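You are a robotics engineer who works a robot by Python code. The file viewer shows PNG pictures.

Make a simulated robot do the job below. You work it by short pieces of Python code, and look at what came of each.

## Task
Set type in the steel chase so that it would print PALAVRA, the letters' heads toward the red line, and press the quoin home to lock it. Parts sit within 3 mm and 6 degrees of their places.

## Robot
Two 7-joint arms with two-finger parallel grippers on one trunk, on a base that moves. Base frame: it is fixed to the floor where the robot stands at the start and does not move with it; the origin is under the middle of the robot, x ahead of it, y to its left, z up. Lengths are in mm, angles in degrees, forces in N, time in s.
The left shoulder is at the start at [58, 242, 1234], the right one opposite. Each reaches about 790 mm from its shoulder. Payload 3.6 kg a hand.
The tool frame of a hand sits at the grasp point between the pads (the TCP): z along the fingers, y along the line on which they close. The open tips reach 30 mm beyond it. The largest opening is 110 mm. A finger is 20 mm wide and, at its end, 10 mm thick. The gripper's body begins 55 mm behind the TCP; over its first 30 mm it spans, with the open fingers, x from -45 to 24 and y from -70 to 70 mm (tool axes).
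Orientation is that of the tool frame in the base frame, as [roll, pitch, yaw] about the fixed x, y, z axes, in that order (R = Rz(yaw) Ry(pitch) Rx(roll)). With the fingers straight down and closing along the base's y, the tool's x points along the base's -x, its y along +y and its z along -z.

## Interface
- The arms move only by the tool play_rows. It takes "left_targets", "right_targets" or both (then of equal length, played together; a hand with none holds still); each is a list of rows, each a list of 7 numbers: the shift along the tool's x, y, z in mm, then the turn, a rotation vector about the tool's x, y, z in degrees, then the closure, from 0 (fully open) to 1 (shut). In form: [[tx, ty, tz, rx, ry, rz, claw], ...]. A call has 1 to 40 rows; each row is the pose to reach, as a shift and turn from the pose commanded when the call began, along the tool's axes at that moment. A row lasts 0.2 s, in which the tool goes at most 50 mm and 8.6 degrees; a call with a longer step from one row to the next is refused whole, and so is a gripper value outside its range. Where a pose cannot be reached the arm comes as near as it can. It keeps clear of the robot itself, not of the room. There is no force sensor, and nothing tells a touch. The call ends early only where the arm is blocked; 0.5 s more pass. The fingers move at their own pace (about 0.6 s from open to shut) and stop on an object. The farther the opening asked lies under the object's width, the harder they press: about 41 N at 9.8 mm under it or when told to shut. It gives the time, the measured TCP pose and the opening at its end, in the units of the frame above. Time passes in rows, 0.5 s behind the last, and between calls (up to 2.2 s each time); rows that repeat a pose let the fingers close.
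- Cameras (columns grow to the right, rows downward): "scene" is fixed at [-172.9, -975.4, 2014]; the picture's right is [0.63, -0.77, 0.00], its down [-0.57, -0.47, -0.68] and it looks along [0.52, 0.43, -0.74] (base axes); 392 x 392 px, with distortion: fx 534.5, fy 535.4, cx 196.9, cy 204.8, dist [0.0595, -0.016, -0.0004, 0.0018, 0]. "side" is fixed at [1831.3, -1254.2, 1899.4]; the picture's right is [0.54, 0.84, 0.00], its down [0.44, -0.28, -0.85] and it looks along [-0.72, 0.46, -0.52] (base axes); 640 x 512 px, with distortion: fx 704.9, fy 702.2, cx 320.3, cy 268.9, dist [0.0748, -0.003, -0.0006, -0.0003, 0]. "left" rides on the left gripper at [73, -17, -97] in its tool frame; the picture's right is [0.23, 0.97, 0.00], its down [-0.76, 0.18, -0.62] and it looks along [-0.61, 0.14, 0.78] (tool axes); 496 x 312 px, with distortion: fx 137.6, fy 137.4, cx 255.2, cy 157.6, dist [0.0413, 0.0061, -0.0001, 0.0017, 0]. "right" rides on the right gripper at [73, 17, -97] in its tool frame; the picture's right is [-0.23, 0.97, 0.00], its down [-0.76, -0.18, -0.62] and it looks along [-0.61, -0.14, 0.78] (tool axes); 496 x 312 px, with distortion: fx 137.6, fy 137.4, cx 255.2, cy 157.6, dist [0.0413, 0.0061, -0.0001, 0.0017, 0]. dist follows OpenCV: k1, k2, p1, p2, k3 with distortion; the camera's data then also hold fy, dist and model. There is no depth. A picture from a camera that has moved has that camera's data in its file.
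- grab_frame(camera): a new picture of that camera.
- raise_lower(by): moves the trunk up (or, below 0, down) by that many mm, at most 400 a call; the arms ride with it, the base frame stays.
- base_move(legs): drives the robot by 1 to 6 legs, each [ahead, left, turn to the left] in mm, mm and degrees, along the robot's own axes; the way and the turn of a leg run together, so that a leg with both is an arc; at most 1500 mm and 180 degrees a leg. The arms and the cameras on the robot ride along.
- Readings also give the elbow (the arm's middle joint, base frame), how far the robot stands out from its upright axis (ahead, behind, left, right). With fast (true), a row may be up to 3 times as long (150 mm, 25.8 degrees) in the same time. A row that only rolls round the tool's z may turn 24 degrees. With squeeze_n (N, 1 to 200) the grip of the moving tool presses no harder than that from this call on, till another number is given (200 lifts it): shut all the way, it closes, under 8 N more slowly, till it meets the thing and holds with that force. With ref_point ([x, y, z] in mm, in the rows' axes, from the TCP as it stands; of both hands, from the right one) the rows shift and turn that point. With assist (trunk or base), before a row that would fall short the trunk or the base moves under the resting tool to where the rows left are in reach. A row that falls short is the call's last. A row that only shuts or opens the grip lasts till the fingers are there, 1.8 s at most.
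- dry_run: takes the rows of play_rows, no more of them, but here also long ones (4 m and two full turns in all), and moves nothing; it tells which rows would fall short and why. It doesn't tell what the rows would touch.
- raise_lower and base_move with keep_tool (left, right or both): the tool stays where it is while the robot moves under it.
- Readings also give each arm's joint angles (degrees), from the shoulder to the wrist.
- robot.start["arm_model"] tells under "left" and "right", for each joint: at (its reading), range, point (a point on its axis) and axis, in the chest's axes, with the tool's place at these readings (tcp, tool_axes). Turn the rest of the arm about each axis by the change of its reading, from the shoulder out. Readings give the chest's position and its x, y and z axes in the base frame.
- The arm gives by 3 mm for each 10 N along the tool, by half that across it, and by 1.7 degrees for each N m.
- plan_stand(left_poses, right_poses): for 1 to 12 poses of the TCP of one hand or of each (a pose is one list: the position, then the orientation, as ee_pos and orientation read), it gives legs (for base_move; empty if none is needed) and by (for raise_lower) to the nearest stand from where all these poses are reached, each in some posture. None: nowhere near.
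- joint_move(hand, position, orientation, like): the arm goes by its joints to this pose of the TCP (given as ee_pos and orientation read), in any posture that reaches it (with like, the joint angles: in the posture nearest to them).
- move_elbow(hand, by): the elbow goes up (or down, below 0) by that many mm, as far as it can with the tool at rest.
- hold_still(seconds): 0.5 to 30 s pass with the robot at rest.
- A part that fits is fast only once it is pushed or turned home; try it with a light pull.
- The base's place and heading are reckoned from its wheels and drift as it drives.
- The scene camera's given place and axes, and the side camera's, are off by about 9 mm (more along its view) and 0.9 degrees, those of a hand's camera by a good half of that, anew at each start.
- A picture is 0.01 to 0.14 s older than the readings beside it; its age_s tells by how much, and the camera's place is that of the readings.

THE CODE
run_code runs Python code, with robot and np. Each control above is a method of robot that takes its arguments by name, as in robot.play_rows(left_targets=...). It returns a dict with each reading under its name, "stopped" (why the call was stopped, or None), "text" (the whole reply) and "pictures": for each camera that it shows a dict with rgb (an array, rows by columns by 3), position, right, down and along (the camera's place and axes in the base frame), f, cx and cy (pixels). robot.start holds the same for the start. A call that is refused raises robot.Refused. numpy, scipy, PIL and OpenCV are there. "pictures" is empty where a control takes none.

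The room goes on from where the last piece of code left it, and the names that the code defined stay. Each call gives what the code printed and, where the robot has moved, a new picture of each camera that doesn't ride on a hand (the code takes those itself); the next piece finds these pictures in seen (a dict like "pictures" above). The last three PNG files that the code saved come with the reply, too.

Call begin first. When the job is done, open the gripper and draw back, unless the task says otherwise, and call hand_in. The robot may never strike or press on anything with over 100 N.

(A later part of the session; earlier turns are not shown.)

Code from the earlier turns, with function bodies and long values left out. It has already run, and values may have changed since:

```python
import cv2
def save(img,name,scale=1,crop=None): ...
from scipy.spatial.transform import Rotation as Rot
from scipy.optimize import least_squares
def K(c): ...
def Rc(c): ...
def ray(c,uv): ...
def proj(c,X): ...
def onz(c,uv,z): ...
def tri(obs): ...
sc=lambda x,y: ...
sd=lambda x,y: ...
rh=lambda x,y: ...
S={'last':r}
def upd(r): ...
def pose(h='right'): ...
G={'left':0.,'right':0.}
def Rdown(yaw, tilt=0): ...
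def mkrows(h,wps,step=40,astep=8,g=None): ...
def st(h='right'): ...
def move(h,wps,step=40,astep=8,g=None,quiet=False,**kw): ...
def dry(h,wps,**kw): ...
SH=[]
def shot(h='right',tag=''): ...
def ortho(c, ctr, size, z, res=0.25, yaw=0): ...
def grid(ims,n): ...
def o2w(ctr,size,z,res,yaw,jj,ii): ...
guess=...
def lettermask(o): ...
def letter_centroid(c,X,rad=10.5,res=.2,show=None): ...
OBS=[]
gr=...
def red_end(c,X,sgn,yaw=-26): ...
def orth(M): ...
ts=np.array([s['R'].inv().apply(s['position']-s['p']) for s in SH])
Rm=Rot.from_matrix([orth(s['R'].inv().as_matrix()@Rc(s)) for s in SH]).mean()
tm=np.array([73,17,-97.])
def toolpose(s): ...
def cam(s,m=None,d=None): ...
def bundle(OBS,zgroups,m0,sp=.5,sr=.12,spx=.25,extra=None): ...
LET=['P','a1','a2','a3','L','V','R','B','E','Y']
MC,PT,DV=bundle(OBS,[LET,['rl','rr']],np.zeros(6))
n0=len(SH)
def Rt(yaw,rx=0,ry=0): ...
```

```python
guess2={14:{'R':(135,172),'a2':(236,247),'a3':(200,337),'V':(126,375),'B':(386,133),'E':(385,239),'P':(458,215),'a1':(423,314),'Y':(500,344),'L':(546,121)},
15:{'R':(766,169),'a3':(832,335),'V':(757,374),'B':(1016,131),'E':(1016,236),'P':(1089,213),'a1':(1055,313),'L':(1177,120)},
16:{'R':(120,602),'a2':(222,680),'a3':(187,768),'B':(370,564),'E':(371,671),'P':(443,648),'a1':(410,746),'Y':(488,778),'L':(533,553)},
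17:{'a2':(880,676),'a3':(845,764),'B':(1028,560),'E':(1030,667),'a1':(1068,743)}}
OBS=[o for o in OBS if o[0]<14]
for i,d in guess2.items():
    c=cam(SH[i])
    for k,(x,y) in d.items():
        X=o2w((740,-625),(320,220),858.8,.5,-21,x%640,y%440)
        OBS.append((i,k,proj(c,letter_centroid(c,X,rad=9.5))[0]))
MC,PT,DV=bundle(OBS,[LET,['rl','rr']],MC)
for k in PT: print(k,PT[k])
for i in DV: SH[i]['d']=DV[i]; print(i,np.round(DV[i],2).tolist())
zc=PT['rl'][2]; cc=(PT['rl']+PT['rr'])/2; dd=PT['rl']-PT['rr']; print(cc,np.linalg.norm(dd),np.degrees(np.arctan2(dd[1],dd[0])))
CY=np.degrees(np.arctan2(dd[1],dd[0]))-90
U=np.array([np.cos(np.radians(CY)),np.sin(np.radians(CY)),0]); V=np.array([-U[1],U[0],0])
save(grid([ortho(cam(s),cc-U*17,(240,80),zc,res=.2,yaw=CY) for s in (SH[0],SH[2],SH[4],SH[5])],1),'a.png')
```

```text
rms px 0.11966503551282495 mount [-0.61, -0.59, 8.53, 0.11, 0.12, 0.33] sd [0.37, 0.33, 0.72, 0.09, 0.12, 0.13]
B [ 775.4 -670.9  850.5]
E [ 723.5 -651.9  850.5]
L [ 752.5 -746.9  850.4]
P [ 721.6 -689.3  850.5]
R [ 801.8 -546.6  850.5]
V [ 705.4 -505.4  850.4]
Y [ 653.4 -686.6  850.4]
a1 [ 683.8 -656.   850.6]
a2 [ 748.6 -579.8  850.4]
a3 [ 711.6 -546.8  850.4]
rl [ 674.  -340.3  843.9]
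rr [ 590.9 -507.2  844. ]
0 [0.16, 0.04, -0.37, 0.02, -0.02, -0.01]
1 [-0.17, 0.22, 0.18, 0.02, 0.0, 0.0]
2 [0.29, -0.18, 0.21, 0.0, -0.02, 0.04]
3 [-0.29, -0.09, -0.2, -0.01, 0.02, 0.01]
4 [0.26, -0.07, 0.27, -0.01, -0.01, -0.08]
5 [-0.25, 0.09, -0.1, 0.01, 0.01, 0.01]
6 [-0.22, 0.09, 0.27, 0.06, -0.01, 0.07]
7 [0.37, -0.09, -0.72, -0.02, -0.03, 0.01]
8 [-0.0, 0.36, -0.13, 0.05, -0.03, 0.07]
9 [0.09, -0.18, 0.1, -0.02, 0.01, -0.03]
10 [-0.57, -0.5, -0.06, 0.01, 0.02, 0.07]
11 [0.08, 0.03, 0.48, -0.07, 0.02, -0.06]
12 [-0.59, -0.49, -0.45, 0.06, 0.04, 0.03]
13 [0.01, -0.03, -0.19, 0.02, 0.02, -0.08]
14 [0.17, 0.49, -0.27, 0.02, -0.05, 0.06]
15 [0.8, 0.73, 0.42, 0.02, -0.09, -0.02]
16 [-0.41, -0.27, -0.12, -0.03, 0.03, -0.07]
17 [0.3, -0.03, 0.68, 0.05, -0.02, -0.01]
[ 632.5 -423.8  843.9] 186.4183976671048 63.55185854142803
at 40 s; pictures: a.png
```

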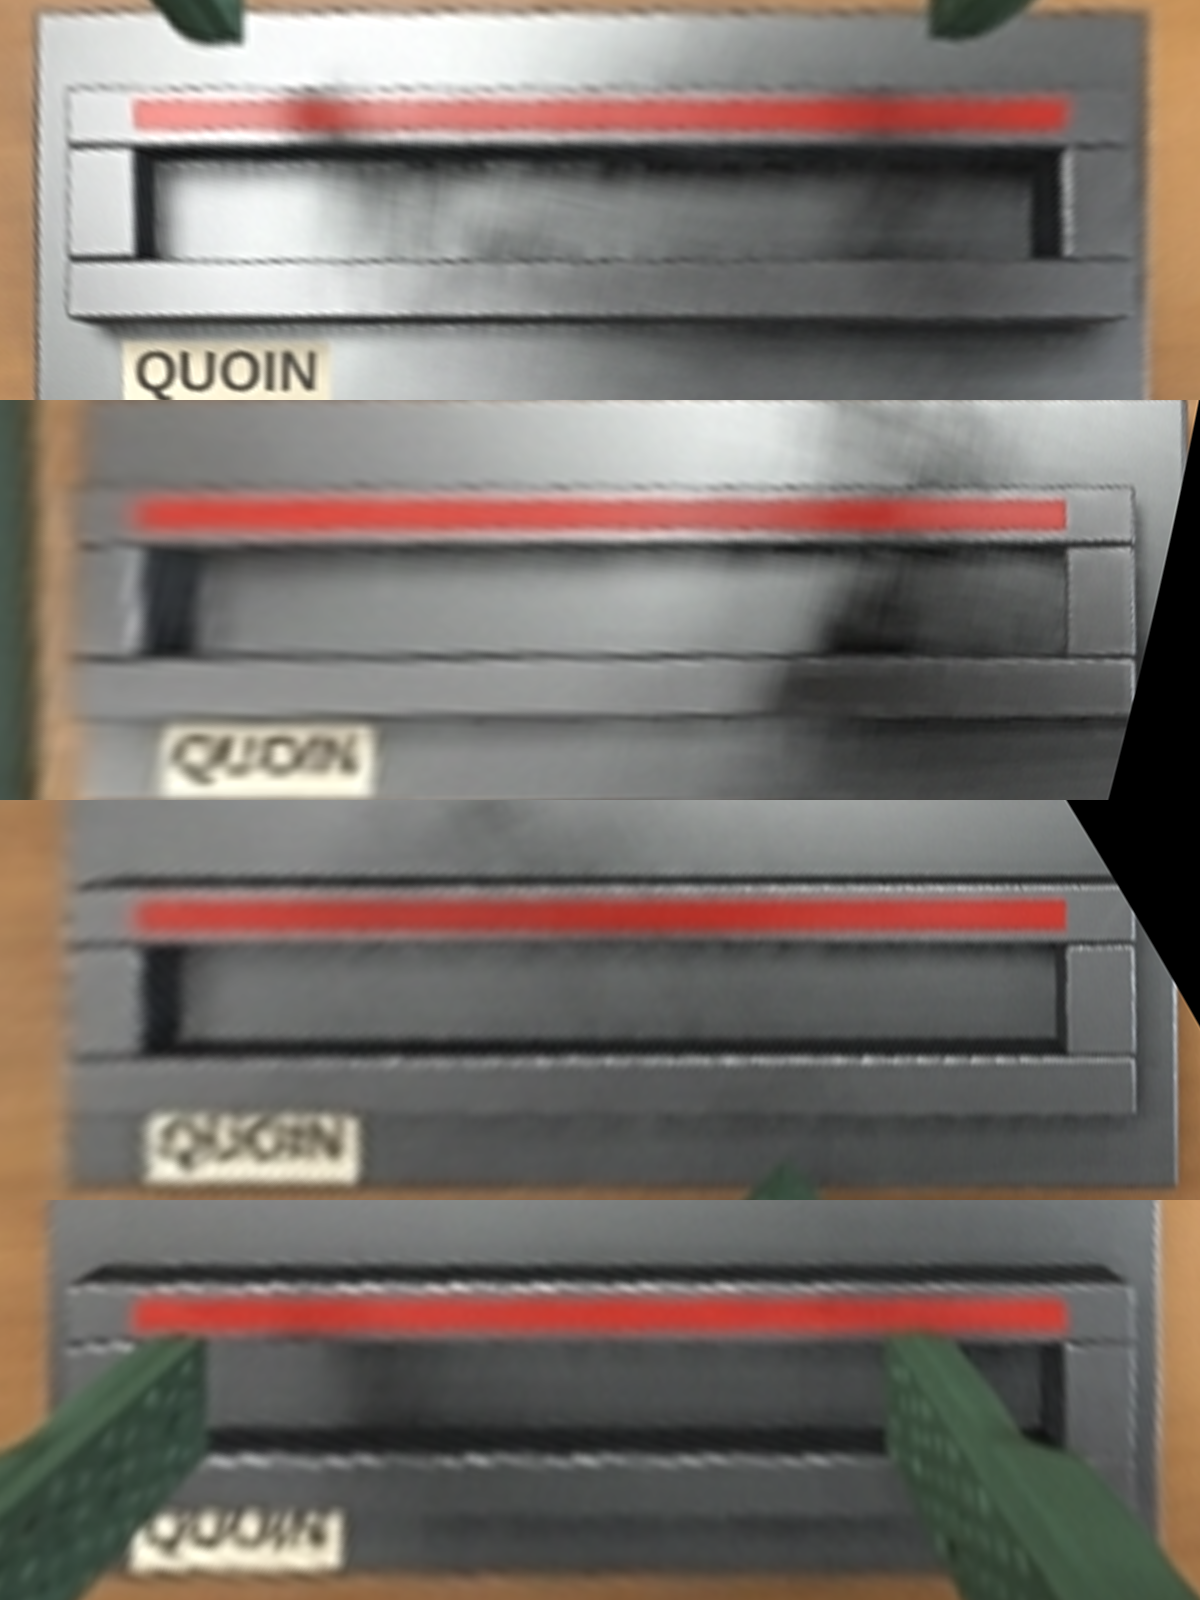

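```python
def toolcam(s,m=None):
    m=MC if m is None else m
    c=dict(s); c['position']=tm+m[:3]; M=(Rm*Rot.from_rotvec(np.radians(m[3:6]))).as_matrix(); c['right'],c['down'],c['along']=M.T; return c
def overlay(c,polys,sc=4,crop=None,col=(255,0,255)):
    img=c['rgb']; x0,y0,x1,y1=crop or (0,0,img.shape[1],img.shape[0])
    im=cv2.resize(img[y0:y1,x0:x1],None,fx=sc,fy=sc,interpolation=cv2.INTER_CUBIC)
    for Pp in polys:
        uv=(proj(c,Pp)-[x0,y0]+.5)*sc-.5
        cv2.polylines(im,[np.round(uv*16).astype(np.int32)],True,col,1,cv2.LINE_AA,4)
    return im
def fingers(w): return [[(10,s*w/2,30),(-10,s*w/2,30),(-10,s*w/2,-20),(10,s*w/2,-20)] for s in(1,-1)]
s=SH[7]
save(np.vstack([overlay(toolcam(s),fingers(110),5,(140,100,400,220)),overlay(toolcam(s,np.zeros(6)),fingers(110),5,(140,100,400,220))]),'a.png')
ZT=850.5
ims=[]
for k in ['P','a1','L','a2','V','R','a3']:
    row=[]
    vs=sorted([i for i,kk,_ in OBS if kk==k],key=lambda i:np.linalg.norm(SH[i]['position']-PT[k]))[:4]
    for i in vs: row.append(ortho(cam(SH[i]),PT[k],(44,44),ZT,res=.2,yaw=0))
    while len(row)<4: row.append(row[0]*0)
    ims.append(np.vstack(row))
save(np.hstack(ims),'b.png')
save(grid([ortho(cam(SH[i]),(787,-638),(70,70),848,res=.2,yaw=-21) for i in (7,8,9,10,11,13,14,15,16,17,12,1)],4),'c.png')
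```

```text
at 40 s; pictures: a.png, b.png, c.png
```

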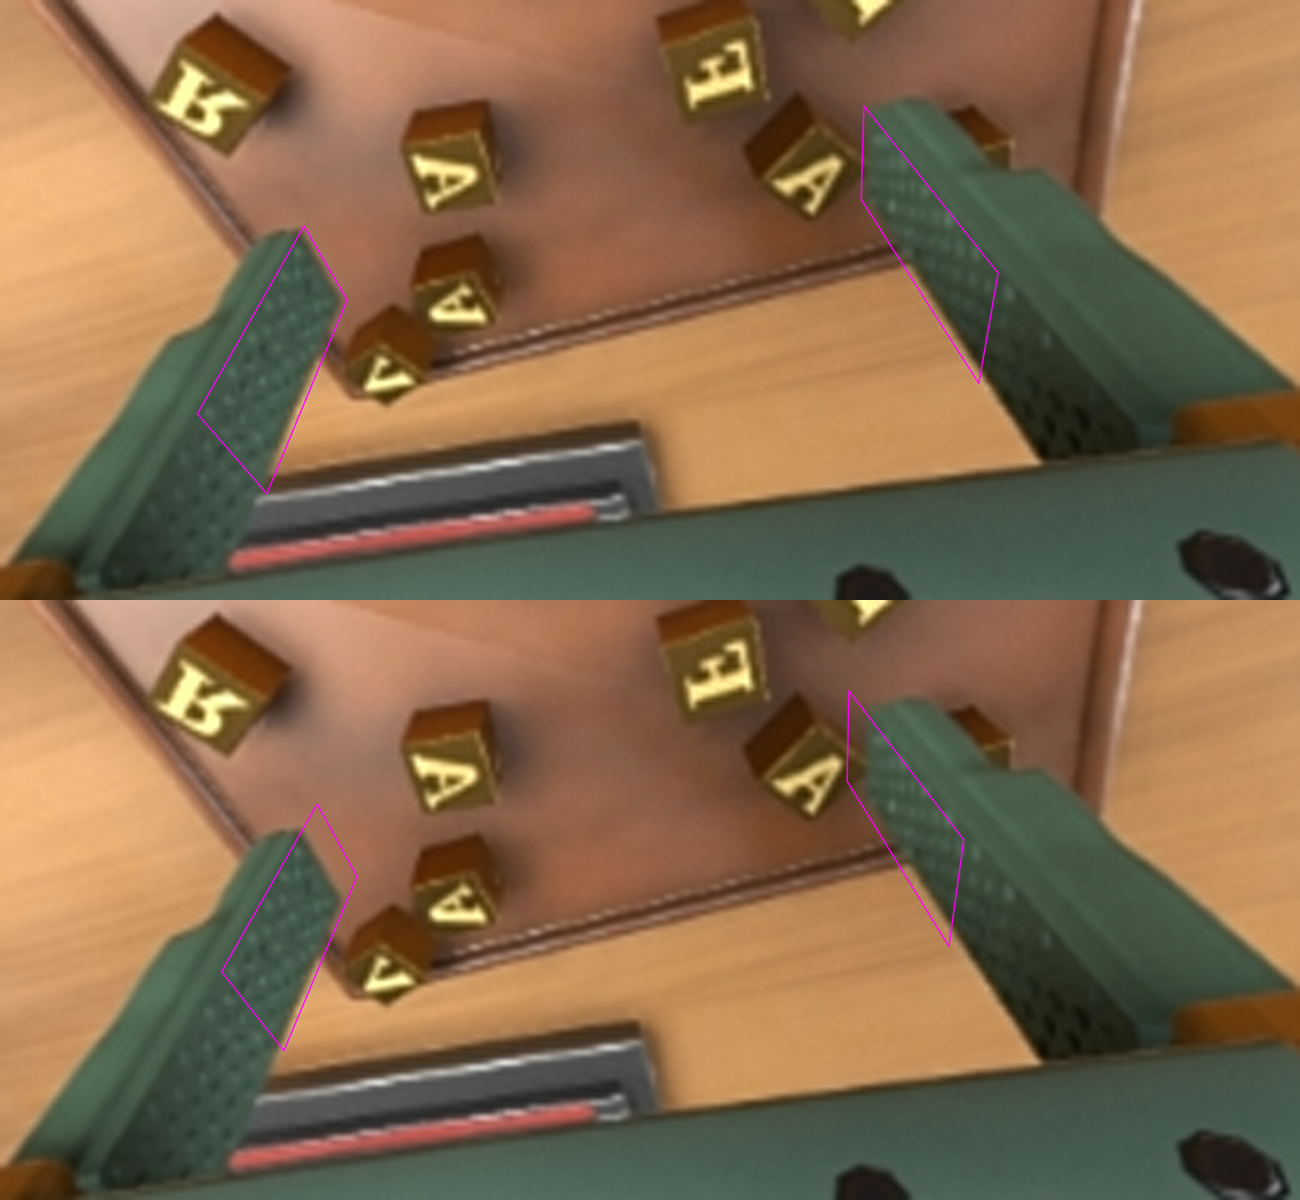

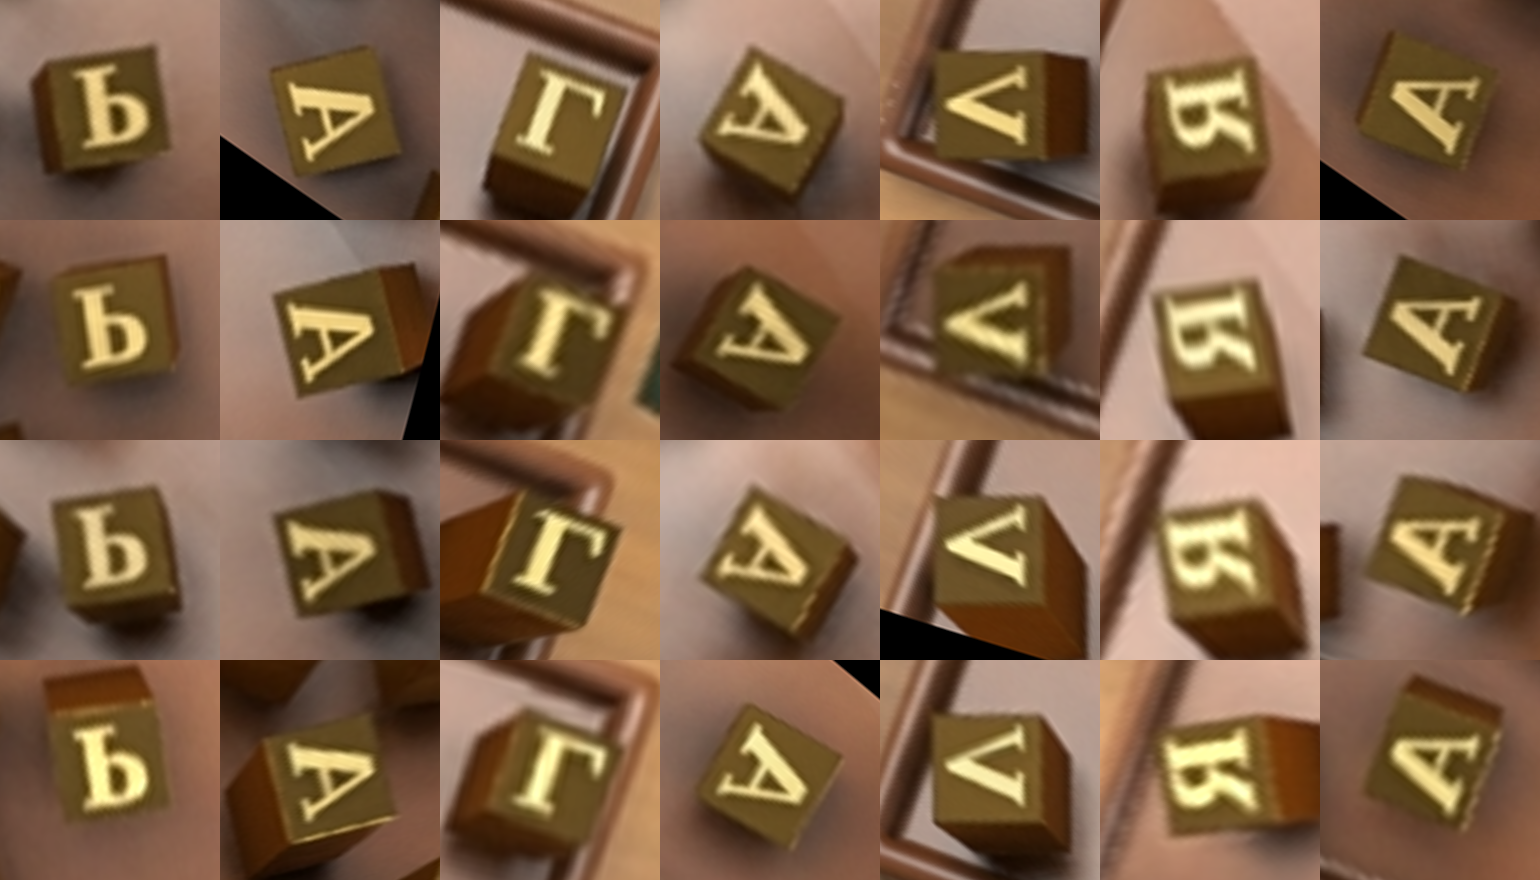

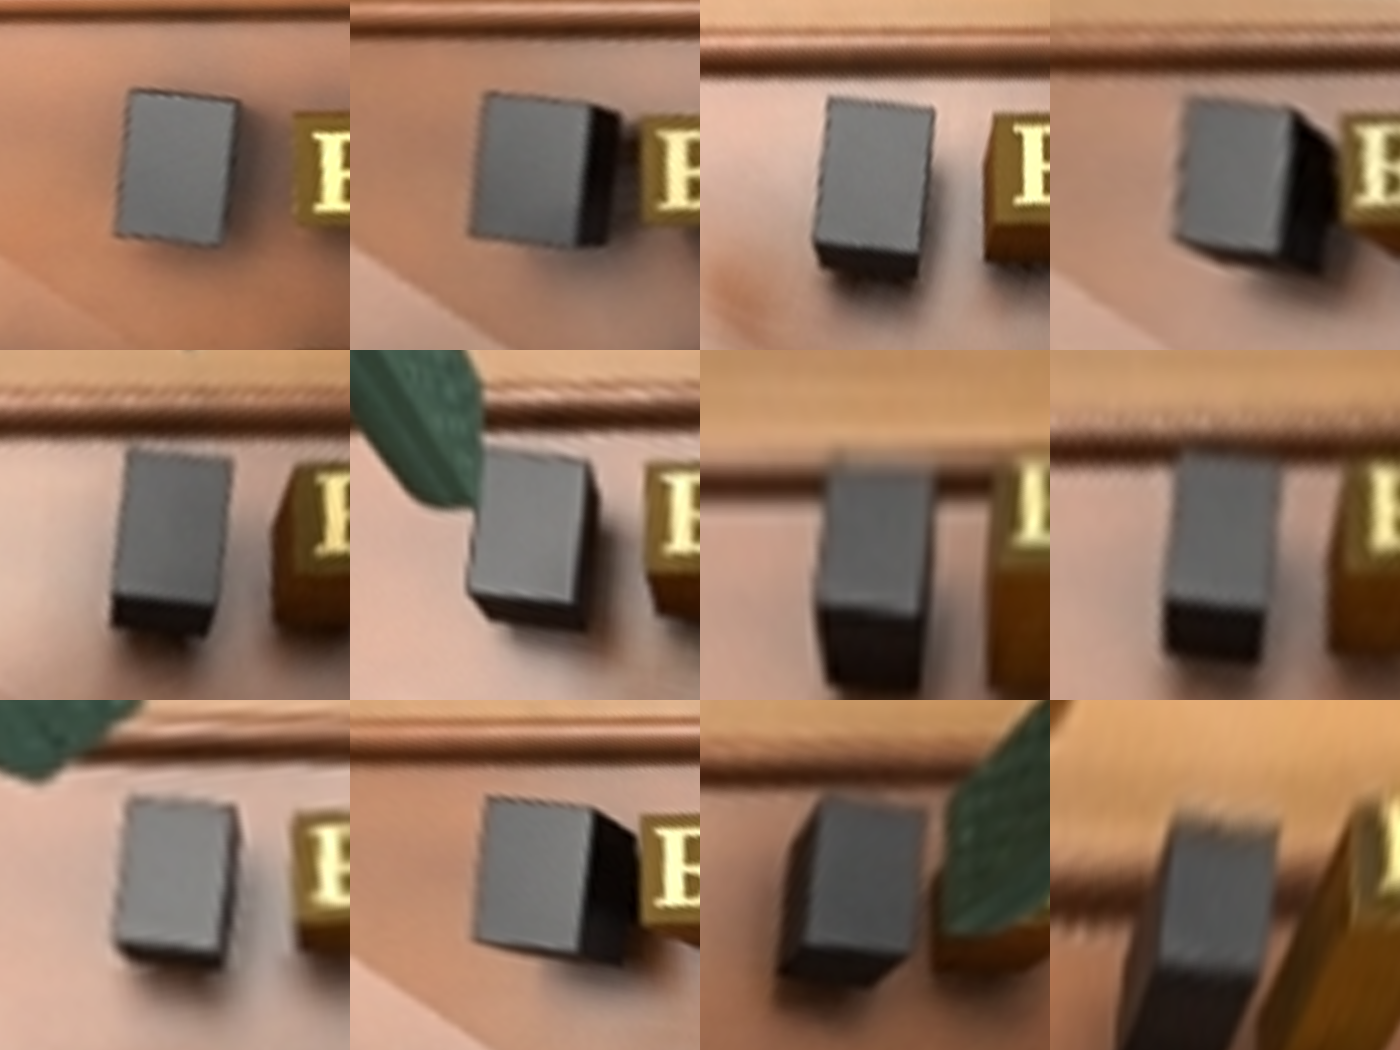

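```python
from scipy.ndimage import map_coordinates, gaussian_filter
from scipy.optimize import minimize
def yel(img):
    a=img.astype(float); return (a[...,1]-.5*a[...,0]-.5*a[...,2])/(a.sum(2)+30)
def rect(x,y,th,a,b,z):
    u=np.array([np.cos(np.radians(th)),np.sin(np.radians(th))]); v=np.array([-u[1],u[0]])
    return np.array([[*(np.array([x,y])+su*a/2*u+sv*b/2*v),z] for su,sv in((1,1),(1,-1),(-1,-1),(-1,1))])
def edgepts(x,y,th,a,b,z,off,n=9):
    u=np.array([np.cos(np.radians(th)),np.sin(np.radians(th))]); v=np.array([-u[1],u[0]]); t=np.linspace(-.42,.42,n)[:,None]
    c=np.array([x,y]); o=[c+s*(a/2+off)*u+t*b*v for s in(1,-1)]+[c+s*(b/2+off)*v+t*a*u for s in(1,-1)]
    o=np.vstack(o); return np.c_[o,np.full(len(o),z)]
def samp(F,c,X):
    uv=proj(c,X); return map_coordinates(F,[uv[:,1],uv[:,0]],order=1,mode='nearest')
def fitrect(cs,Fs,p0,free,off=.9):
    p0=np.array(p0,float)
    def f(q):
        p=p0.copy(); p[free]=q
        return -sum(np.mean(samp(F,c,edgepts(*p,-off))-samp(F,c,edgepts(*p,off))) for c,F in zip(cs,Fs))/len(cs)
    q0=p0[free]; sim=np.vstack([q0]+[q0+np.eye(len(free))[i]*(3 if free[i]==2 else 1) for i in range(len(free))])
    s=minimize(f,q0,method='Nelder-Mead',options=dict(initial_simplex=sim,xatol=.01,fatol=1e-7,maxiter=2000))
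    p=p0.copy(); p[free]=s.x; return p,-s.fun
head0={'P':188,'a1':-77,'L':159,'a2':-121,'V':-90,'R':98,'a3':70,'B':159,'E':-111,'Y':159}
TP={}
ims=[]
for k in head0:
    vs=sorted([i for i,kk,_ in OBS if kk==k],key=lambda i:np.linalg.norm(SH[i]['position']-PT[k]))[:7]
    cs=[cam(SH[i]) for i in vs]; Fs=[yel(c['rgb']) for c in cs]
    p,_=fitrect(cs,Fs,[*PT[k][:2],head0[k],22,22,ZT],[0,1,2],off=1.5)
    p,q=fitrect(cs,Fs,p,[0,1,2,3,4,5]); TP[k]=p; print(k,p,round(q,3))
    o=np.mean([ortho(c,p,(36,36),p[5],res=.15,yaw=p[2]) for c in cs],0).astype(np.uint8)
    n=o.shape[0]; cv2.rectangle(o,(int(n/2-p[4]/.3),int(n/2-p[3]/.3)),(int(n/2+p[4]/.3),int(n/2+p[3]/.3)),(255,0,255),1); ims.append(o)
save(grid(ims,5),'a.png')
def neut(img):
    a=img.astype(float); return (a[...,2]-a[...,0])/(a.sum(2)+30)
# quoin from picked corners
qo={7:[(130,89),(241,100),(224,246),(115,236)],8:[(485,92),(592,104),(576,247),(470,236)],9:[(828,97),(935,108),(920,254),(812,242)],11:[(127,448),(234,459),(218,605),(112,594)],13:[(485,448),(590,459),(575,603),(468,592)],16:[(130,797),(237,806),(222,953),(114,941)],17:[(487,796),(594,806),(580,952),(473,941)]}
QC=[]
for j in range(4):
    X,e=tri([(cam(SH[i]),proj(cam(SH[i]),o2w((787,-638),(70,70),848,.2,-21,v[j][0]%350,v[j][1]%350))[0]) for i,v in qo.items()]); QC.append(X); print(X,np.abs(e).max())
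QC=np.array(QC); print(QC.mean(0),[np.linalg.norm(QC[i]-QC[i-1]) for i in range(4)]); d=QC[0]+QC[1]-QC[2]-QC[3]; print(np.degrees(np.arctan2(d[1],d[0])))
```

```text
P [ 722.2 -689.3  189.5   22.    22.1  847.3] 0.03
a1 [ 683.  -657.2  -76.1   22.    22.1  848.1] 0.035
L [ 750.9 -749.1  159.6   22.8   21.7  848.1] 0.023
a2 [ 746.8 -579.9 -120.3   22.3   21.8  847.5] 0.031
V [ 706.1 -504.3  -90.6   22.5   21.8  848.2] 0.033
R [ 800.3 -546.7   98.2   21.3   21.6  848.4] 0.025
a3 [ 712.8 -546.8   69.2   21.9   21.9  847.5] 0.032
B [ 775.1 -670.3  158.4   21.9   22.4  848.7] 0.031
E [ 724.7 -651.8 -110.7   21.4   21.5  847.8] 0.029
Y [ 654.2 -687.1  158.6   22.    22.5  848.2] 0.034
[ 806.1 -635.3  845.4] 0.5
[ 796.2 -654.9  845.5] 0.6
[ 769.9 -641.4  845.3] 0.3
[ 779.8 -621.8  845.4] 0.3
[ 788.  -638.4  845.4] [np.float64(29.63074052480927), np.float64(21.948452583047644), np.float64(29.62781654539867), np.float64(21.907425167152102)]
-27.125301357927324
at 40 s; pictures: a.png
```

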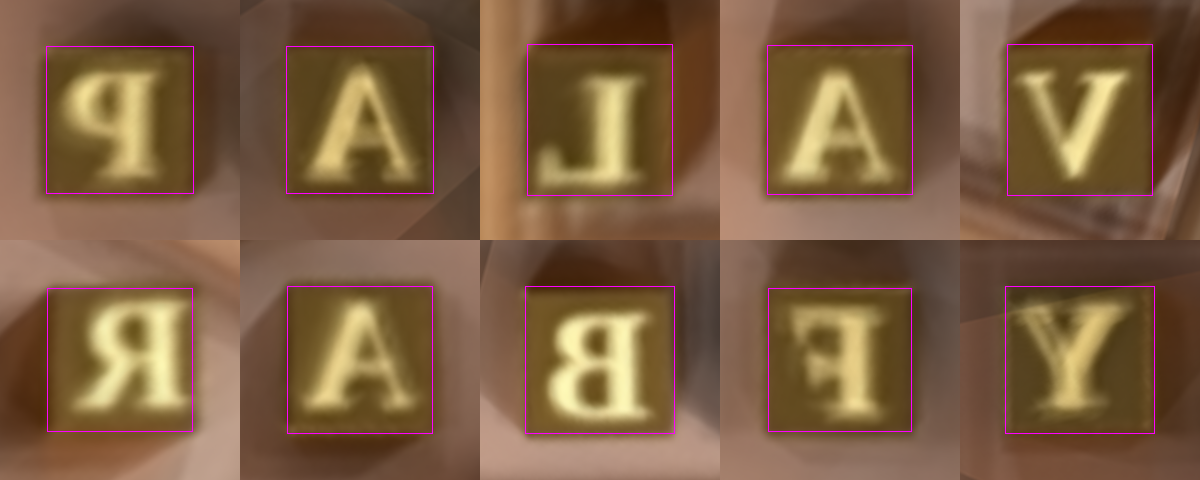

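```python
def box(x,y,th,a,b,z1,z0):
    T=rect(x,y,th,a,b,z1);B=rect(x,y,th,a,b,z0)
    return [T,B]+[np.array([T[i],B[i]]) for i in range(4)]
def vortho(c,ctr,dirn,size,res=.15):
    # vertical plane through ctr; picture right = dirn
    W,H=int(size[0]/res),int(size[1]/res); jj,ii=np.meshgrid(np.arange(W),np.arange(H))
    X=np.array(ctr)+((jj-W/2+.5)*res)[...,None]*np.array(dirn)+((H/2-ii-.5)*res)[...,None]*np.array([0,0,1.])
    uv=proj(c,X.reshape(-1,3)).reshape(H,W,2).astype(np.float32)
    o=cv2.remap(c['rgb'],uv[...,0],uv[...,1],cv2.INTER_CUBIC)
    for z in range(int(ctr[2]-size[1]/2)+1,int(ctr[2]+size[1]/2)):
        if z%5==0:
            i=int(round(H/2-.5-(z-ctr[2])/res)); cv2.line(o,(0,i),(14,i),(0,255,255),1); cv2.putText(o,str(z),(16,i+4),0,.35,(0,255,255),1)
    return o
def face(c,p,a,b,size=(50,45)):
    best=None
    for k in range(4):
        n=np.array([np.cos(np.radians(p[2]+90*k)),np.sin(np.radians(p[2]+90*k)),0]); h=(a if k%2==0 else b)/2
        ctr=np.r_[p[:2],836]+n*h; d=c['position']-ctr; q=d@n/np.linalg.norm(d)
        if best is None or q>best[0]: best=(q,ctr,np.array([-n[1],n[0],0]))
    return vortho(c,best[1],best[2],size)
QP=np.array([788,-638.4,-27.1,29.6,22,845.4])
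ims=[face(cam(SH[i]),TP[k],22,22) for i,k in((2,'a2'),(3,'V'),(14,'a2'),(14,'B'))]+[face(cam(SH[i]),QP,29.6,22) for i in(14,15,17,10)]
save(grid(ims,4),'a.png')
C0=cc-U*17.2
ims=[vortho(cam(SH[i]),np.r_[C0[:2],838]+V*93.2,-U,(50,30),.12) for i in (3,2,0)]+[vortho(cam(SH[i]),np.r_[C0[:2],838]+s*U*11.4,V,(50,30),.12) for i,s in ((0,1),(5,-1),(4,-1))]
save(grid(ims,3),'b.png')
# label corners
lab={0:(123,342),2:(160,725),4:(145,1113),5:(132,1508)}
lab2={0:(329,342),2:(378,726),4:(361,1113),5:(344,1509)}
for L_ in(lab,lab2):
    print(tri([(cam(SH[i]),proj(cam(SH[i]),o2w(cc-U*17,(240,80),zc,.2,CY,v[0],v[1]%400))[0]) for i,v in L_.items()]))
import matplotlib; matplotlib.use('Agg'); import matplotlib.pyplot as plt
fig,ax=plt.subplots(2,1,figsize=(14,9))
us=np.arange(-28,28,.1)
for i in range(6):
    c=cam(SH[i]); g=c['rgb'][...,1].astype(float)
    for a,(v0,v1) in zip(ax,((-80,-30),(-104,-96))):
        a.plot(us,[samp(g,c,C0+u*U+np.linspace(v0,v1,60)[:,None]*V).mean() for u in us],label=str(i)+' cam u=%.0f'%((c['position']-C0)@U))
for a in ax: a.legend(); a.set_xticks(range(-28,28,2)); a.grid()
plt.tight_layout(); plt.savefig('c.png')
```

```text
(array([ 636.9, -315.3,  835.9]), [array([-0.4,  0.5]), array([0.4, 0.1]), array([0.1, 0.1]), array([-0.1, -0.3])])
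(array([ 616.7, -354.6,  834.5]), [array([-1.4, -0.2]), array([0.5, 0.5]), array([-0.2,  0.3]), array([-0.3, -0.7])])
Traceback (most recent call last):
  File "code16", line 33, in <module>
    import matplotlib; matplotlib.use('Agg'); import matplotlib.pyplot as plt
    ^^^^^^^^^^^^^^^^^
ModuleNotFoundError: No module named 'matplotlib'
at 40 s; pictures: a.png, b.png
```

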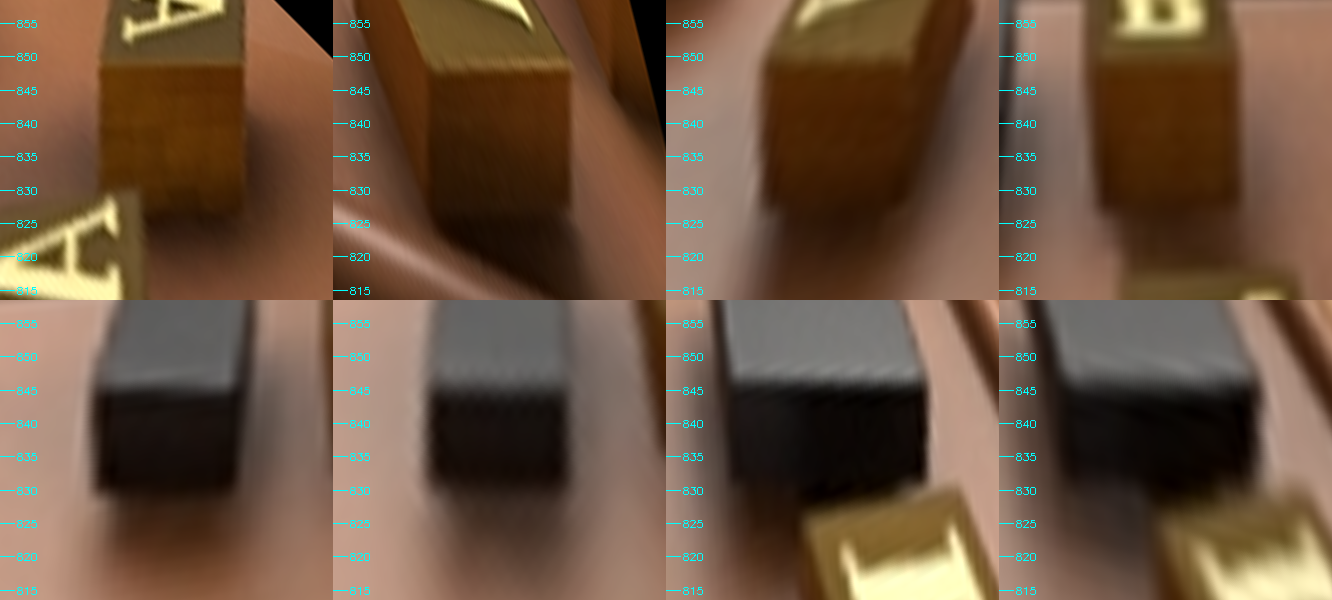

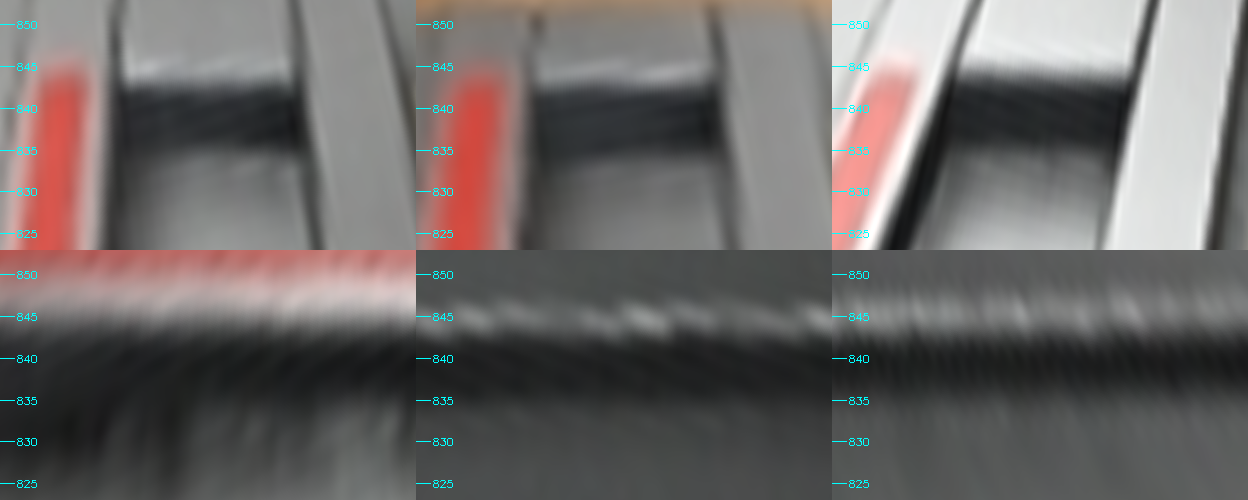

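```python
def plot(xs,ys,labels=None,W=1400,H=420,ticks=2):
    im=np.full((H,W,3),255,np.uint8); lo=min(np.min(y) for y in ys); hi=max(np.max(y) for y in ys)
    fx=lambda x:(x-xs[0])/(xs[-1]-xs[0])*(W-1); fy=lambda y:H-20-(y-lo)/(hi-lo)*(H-30)
    for t in np.arange(np.ceil(xs[0]/ticks)*ticks,xs[-1],ticks):
        cv2.line(im,(int(fx(t)),0),(int(fx(t)),H-15),(210,210,210),1); cv2.putText(im,'%g'%t,(int(fx(t))-8,H-3),0,.4,(0,0,0),1)
    cols=[(255,0,0),(0,150,0),(0,0,255),(200,120,0),(180,0,180),(0,160,160),(0,0,0),(120,120,120)]
    for n,y in enumerate(ys):
        cv2.polylines(im,[np.round(np.c_[fx(xs),fy(np.array(y))]).astype(np.int32)],False,cols[n%8],1,cv2.LINE_AA)
        if labels: cv2.putText(im,labels[n],(5,15+15*n),0,.45,cols[n%8],1)
    return im
us=np.arange(-28,28,.1); ims=[]
for v0,v1 in ((-80,-30),(-104,-96),(96,104)):
    ys=[];lb=[]
    for i in range(6):
        c=cam(SH[i]); g=c['rgb'][...,1].astype(float)
        ys.append([samp(g,c,C0+u*U+np.linspace(v0,v1,60)[:,None]*V).mean() for u in us]); lb.append(str(i)+' cam u=%.0f'%((c['position']-C0)@U))
    ims.append(plot(us,ys,lb))
save(np.vstack(ims),'a.png')
save(grid([ortho(cam(SH[i]),(800,-560),(130,100),825,res=.25,yaw=-21) for i in (7,8,9,11,12,13)],3),'b.png')
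```

```text
at 40 s; pictures: a.png, b.png
```

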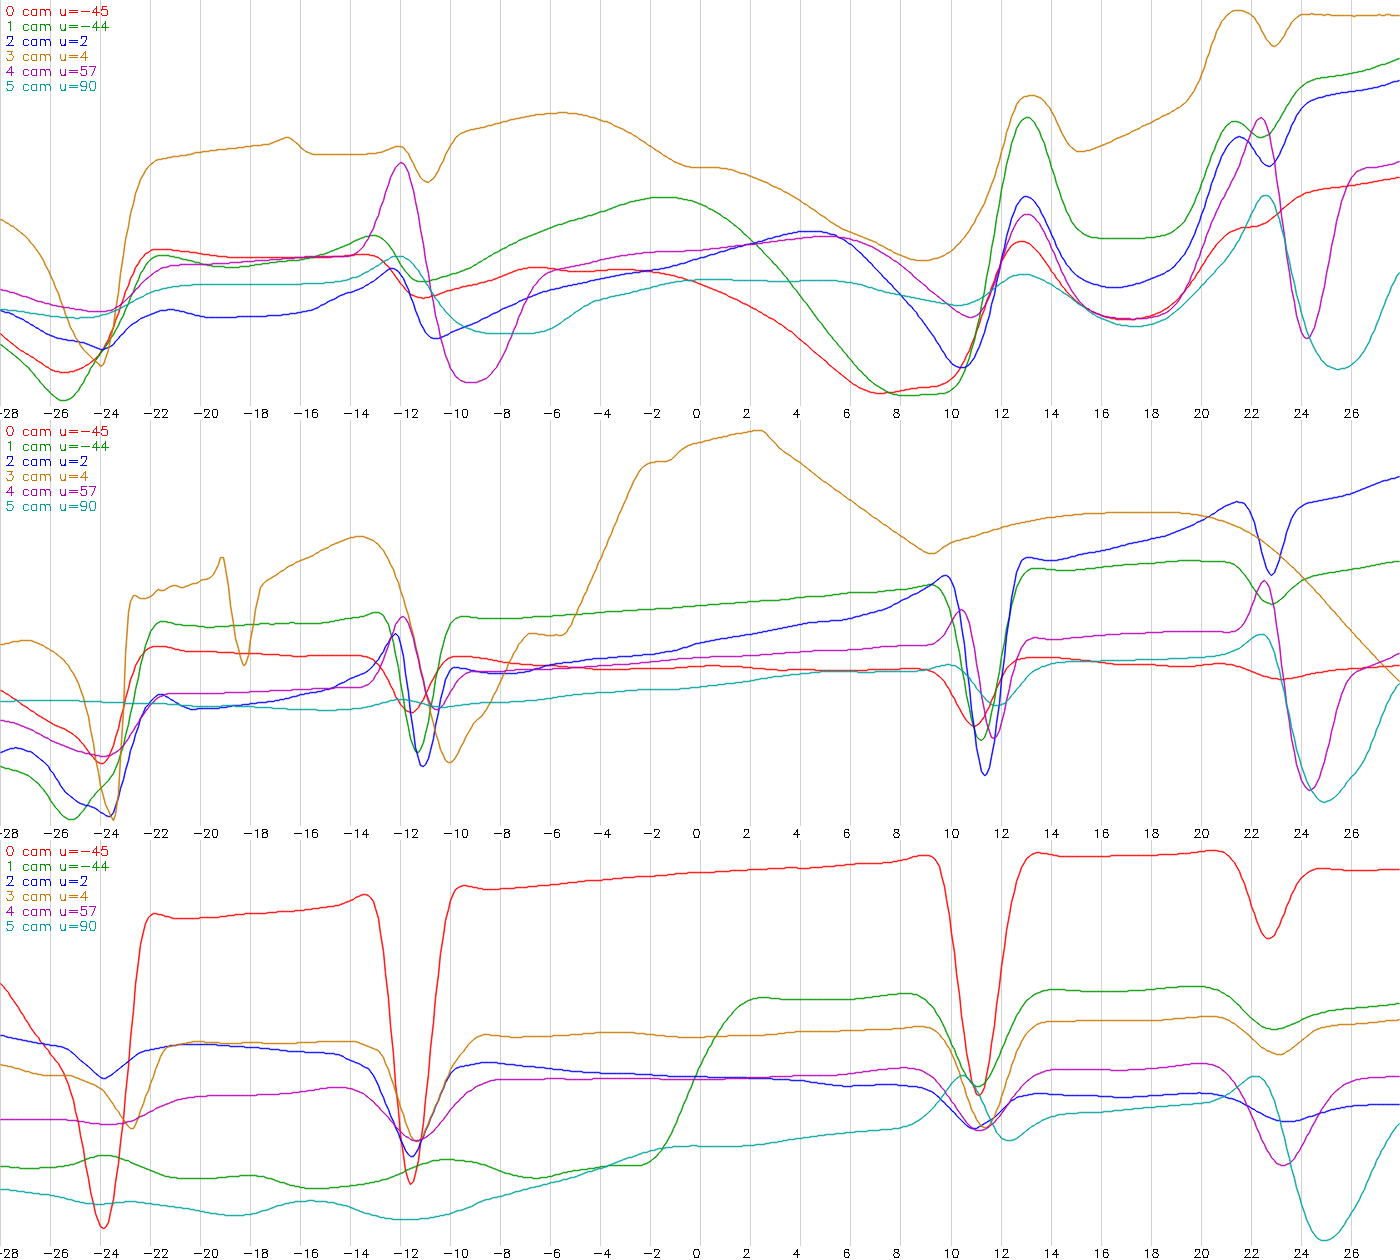

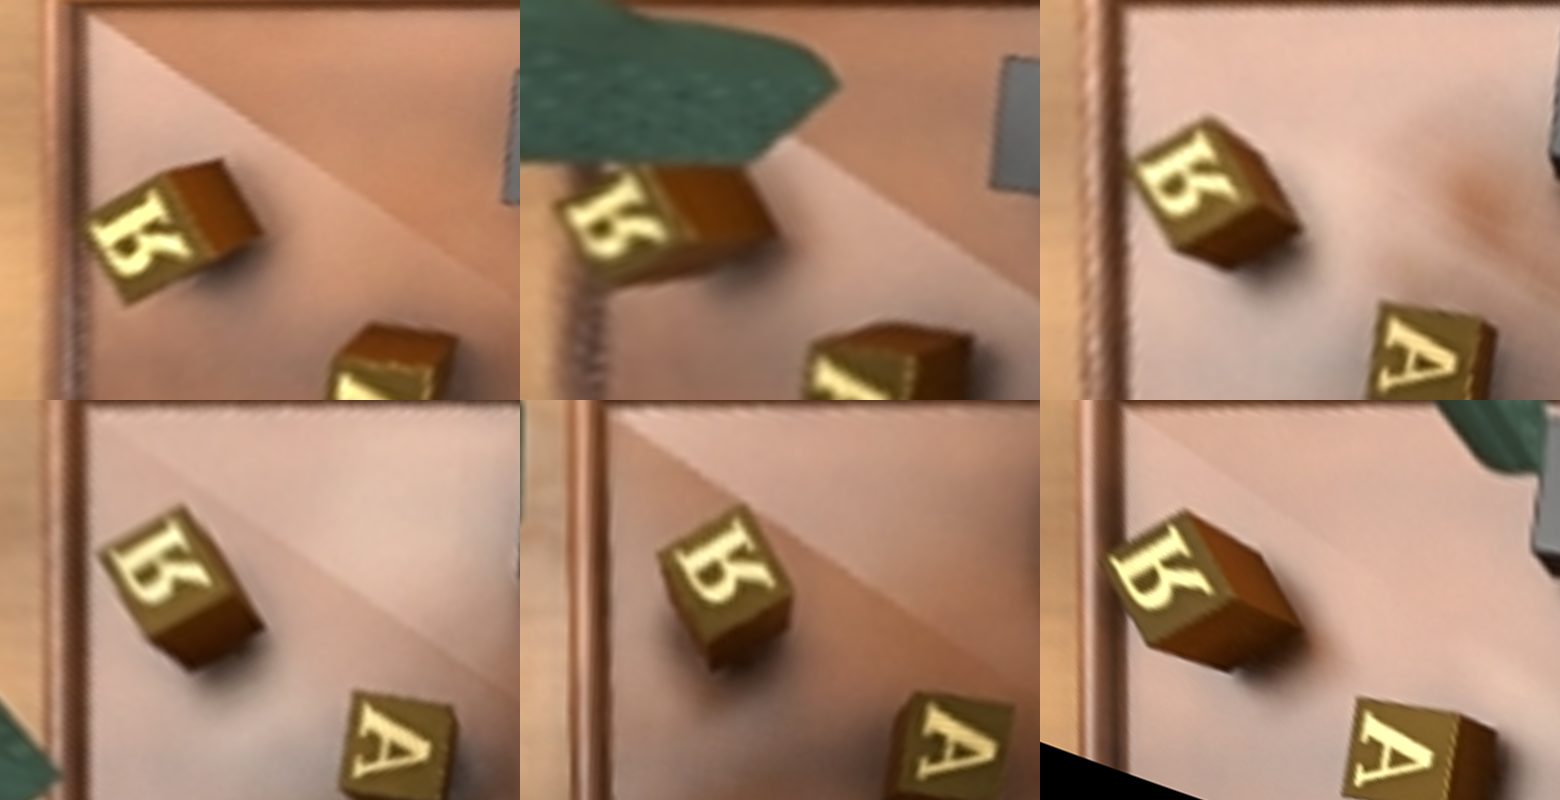

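```python
C0=C0-U*0.1; ZR=843.8
def gw(w): return 1-w/110
def yaw_of(R):
    x=R.apply([-1,0,0]); return np.degrees(np.arctan2(x[1],x[0]))
def wrap(a): return (a+180)%360-180
def rel(dp=(0,0,0),drot=(0,0,0),h='right',step=20,g=None,hold=0,quiet=True,**kw):
    p,R=pose(h)
    if g is not None: G[h]=g
    rows=mkrows(h,[(p+np.array(dp),Rot.from_rotvec(np.radians(drot))*R)],step,6)
    rows+=[rows[-1]]*hold
    r=upd(robot.play_rows(**{h+'_targets':rows},**kw))
    if not quiet: st(h)
    return r
def goyaw(p,yaw,cur,h='right',step=45,**kw):
    # turn from yaw cur to yaw (unwrapped) on the way to p
    p0,_=pose(h); n=int(max(1,np.ceil(abs(yaw-cur)/8),np.ceil(np.linalg.norm(np.array(p)-p0)/step)))
    wps=[(p0+(np.array(p)-p0)*i/n,Rdown(cur+(yaw-cur)*i/n)) for i in range(1,n+1)]
    S['yaw']=yaw
    return move(h,wps,step=50,astep=8.55,**kw)
def look_sort(k,show=True):
    s=shot(tag='hover '+k); c=cam(s); p0=TP[k].copy(); p0[3:]=[22,22,848]
    p,q=fitrect([c],[yel(c['rgb'])],p0,[0,1,2],off=1.5); p,q=fitrect([c],[yel(c['rgb'])],p,[0,1,2],off=.8)
    tp,R=s['tp']
    print(k,'seen',p[:3],'map',TP[k][:3],'tool',tp,round(yaw_of(R),2))
    return s,c,p
k='P'
goyaw([*TP[k][:2],930],-80.5,64,g=gw(36))
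move('right',[([*TP[k][:2],890],Rdown(-80.5))])
s,c,p=look_sort(k)
save(overlay(c,box(*p,825),6,(170,60,350,220)),'a.png')
```

```text
right t 44.5 [722.9, -688.3, 929.2] [180.0, -0.3, 99.8] w 35.9 q [-32.5, 127.2, 23.7, 70.6, 149.8, -86.4, 103.0] elb [444.9, -656.1, 1191.1] chest [262.1, -172.0, 1081.7]
right t 45.3 [722.8, -689.1, 891.8] [180.0, 0.0, 99.8] w 35.9 q [-37.0, 126.5, 23.8, 71.6, 146.5, -80.1, 101.2] elb [449.2, -654.6, 1178.1] chest [261.6, -171.7, 1081.8]
P seen [ 722.1 -689.4  185.3] map [ 722.2 -689.3  189.5] tool [ 722.3 -688.8  891.7] -80.26
at 45 s; pictures: scene, side, a.png
```

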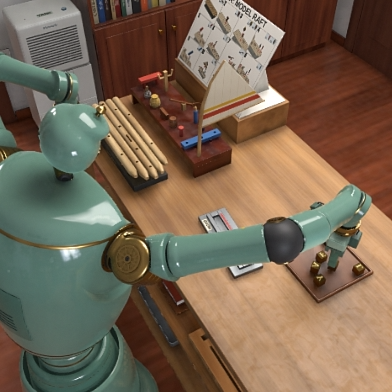

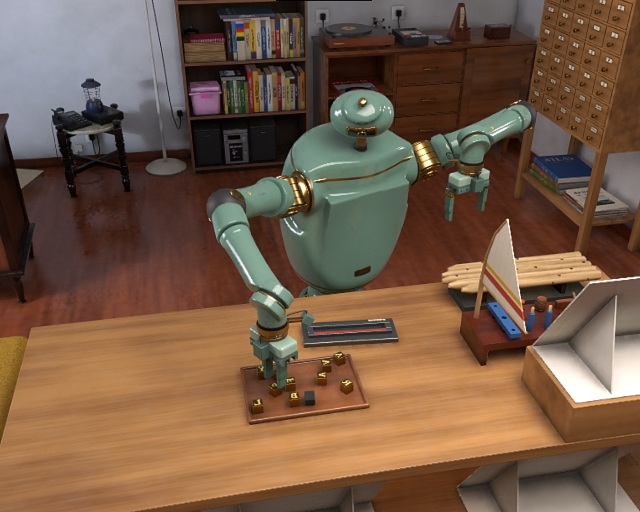

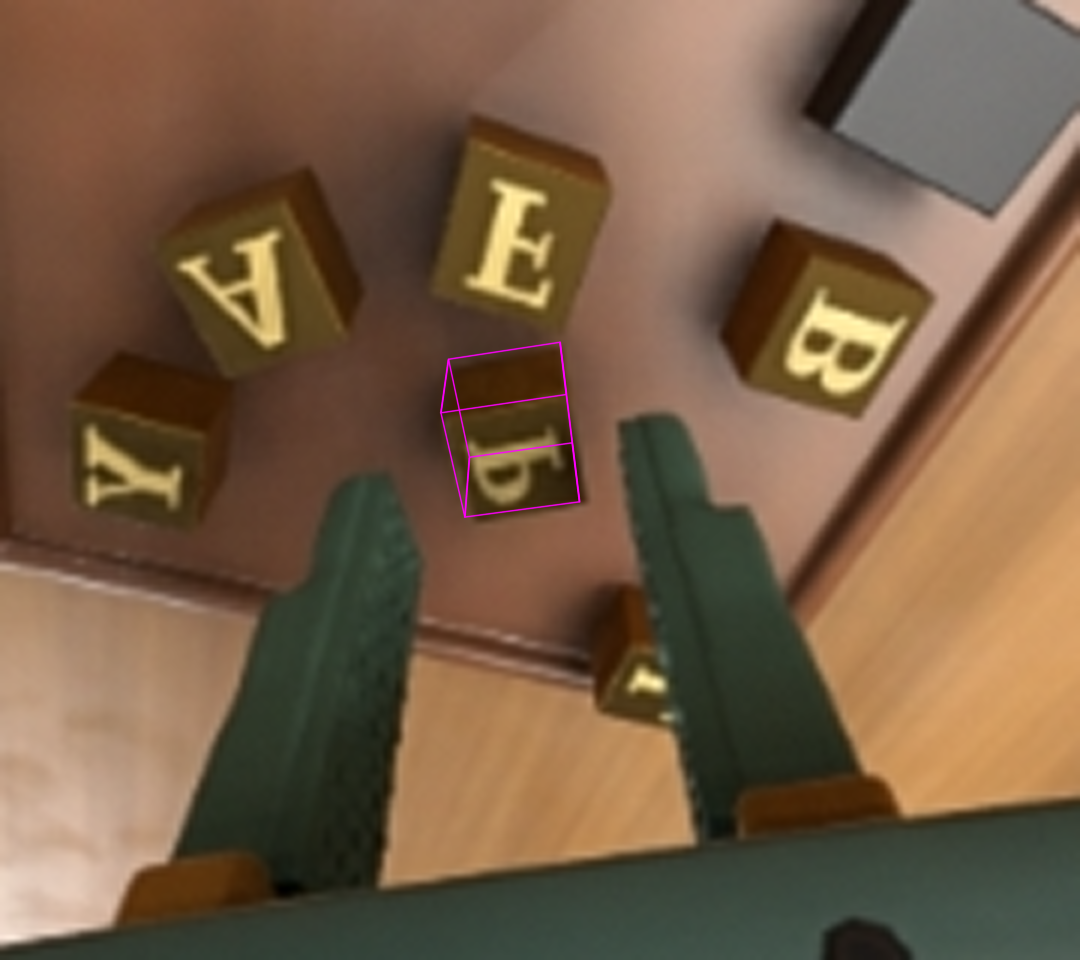

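```python
ZG=866.5
tp,R=s['tp']
rel([TP[k][0]-tp[0],TP[k][1]-tp[1],ZG-tp[2]],step=10,quiet=False)
s1=shot(tag='down P'); print(toolpose(s1)[0])
rel(g=1,hold=4,quiet=False,squeeze_n=25)
s2=shot(tag='grip P'); print(toolpose(s2)[0])
rel([0,0,45],step=15,quiet=False)
s3=shot(tag='lift P')
save(np.hstack([overlay(cam(x),[],5,(205,100,315,210)) for x in (s1,s2,s3)]),'a.png')
```

```text
right t 46.4 [723.6, -690.2, 865.7] [180.0, 0.0, 99.8] w 35.9 q [-40.5, 126.4, 24.2, 71.5, 144.9, -76.2, 99.8] elb [452.4, -655.7, 1165.1] chest [262.0, -172.1, 1081.7]
[ 723.3 -689.6  865.9]
right t 47.9 [721.6, -688.9, 867.5] [180.0, 0.0, 99.8] w 21.3 q [-40.6, 126.5, 24.2, 71.2, 145.1, -76.4, 99.8] elb [455.8, -657.5, 1165.0] chest [262.0, -171.9, 1081.7]
[ 721.9 -689.   866.8]
right t 48.9 [722.9, -689.5, 910.4] [-179.9, -0.1, 99.8] w 21.3 q [-34.7, 127.1, 23.2, 71.0, 148.4, -83.1, 101.8] elb [447.0, -656.6, 1185.2] chest [262.1, -172.0, 1081.7]
at 49 s; pictures: scene, side, a.png
```

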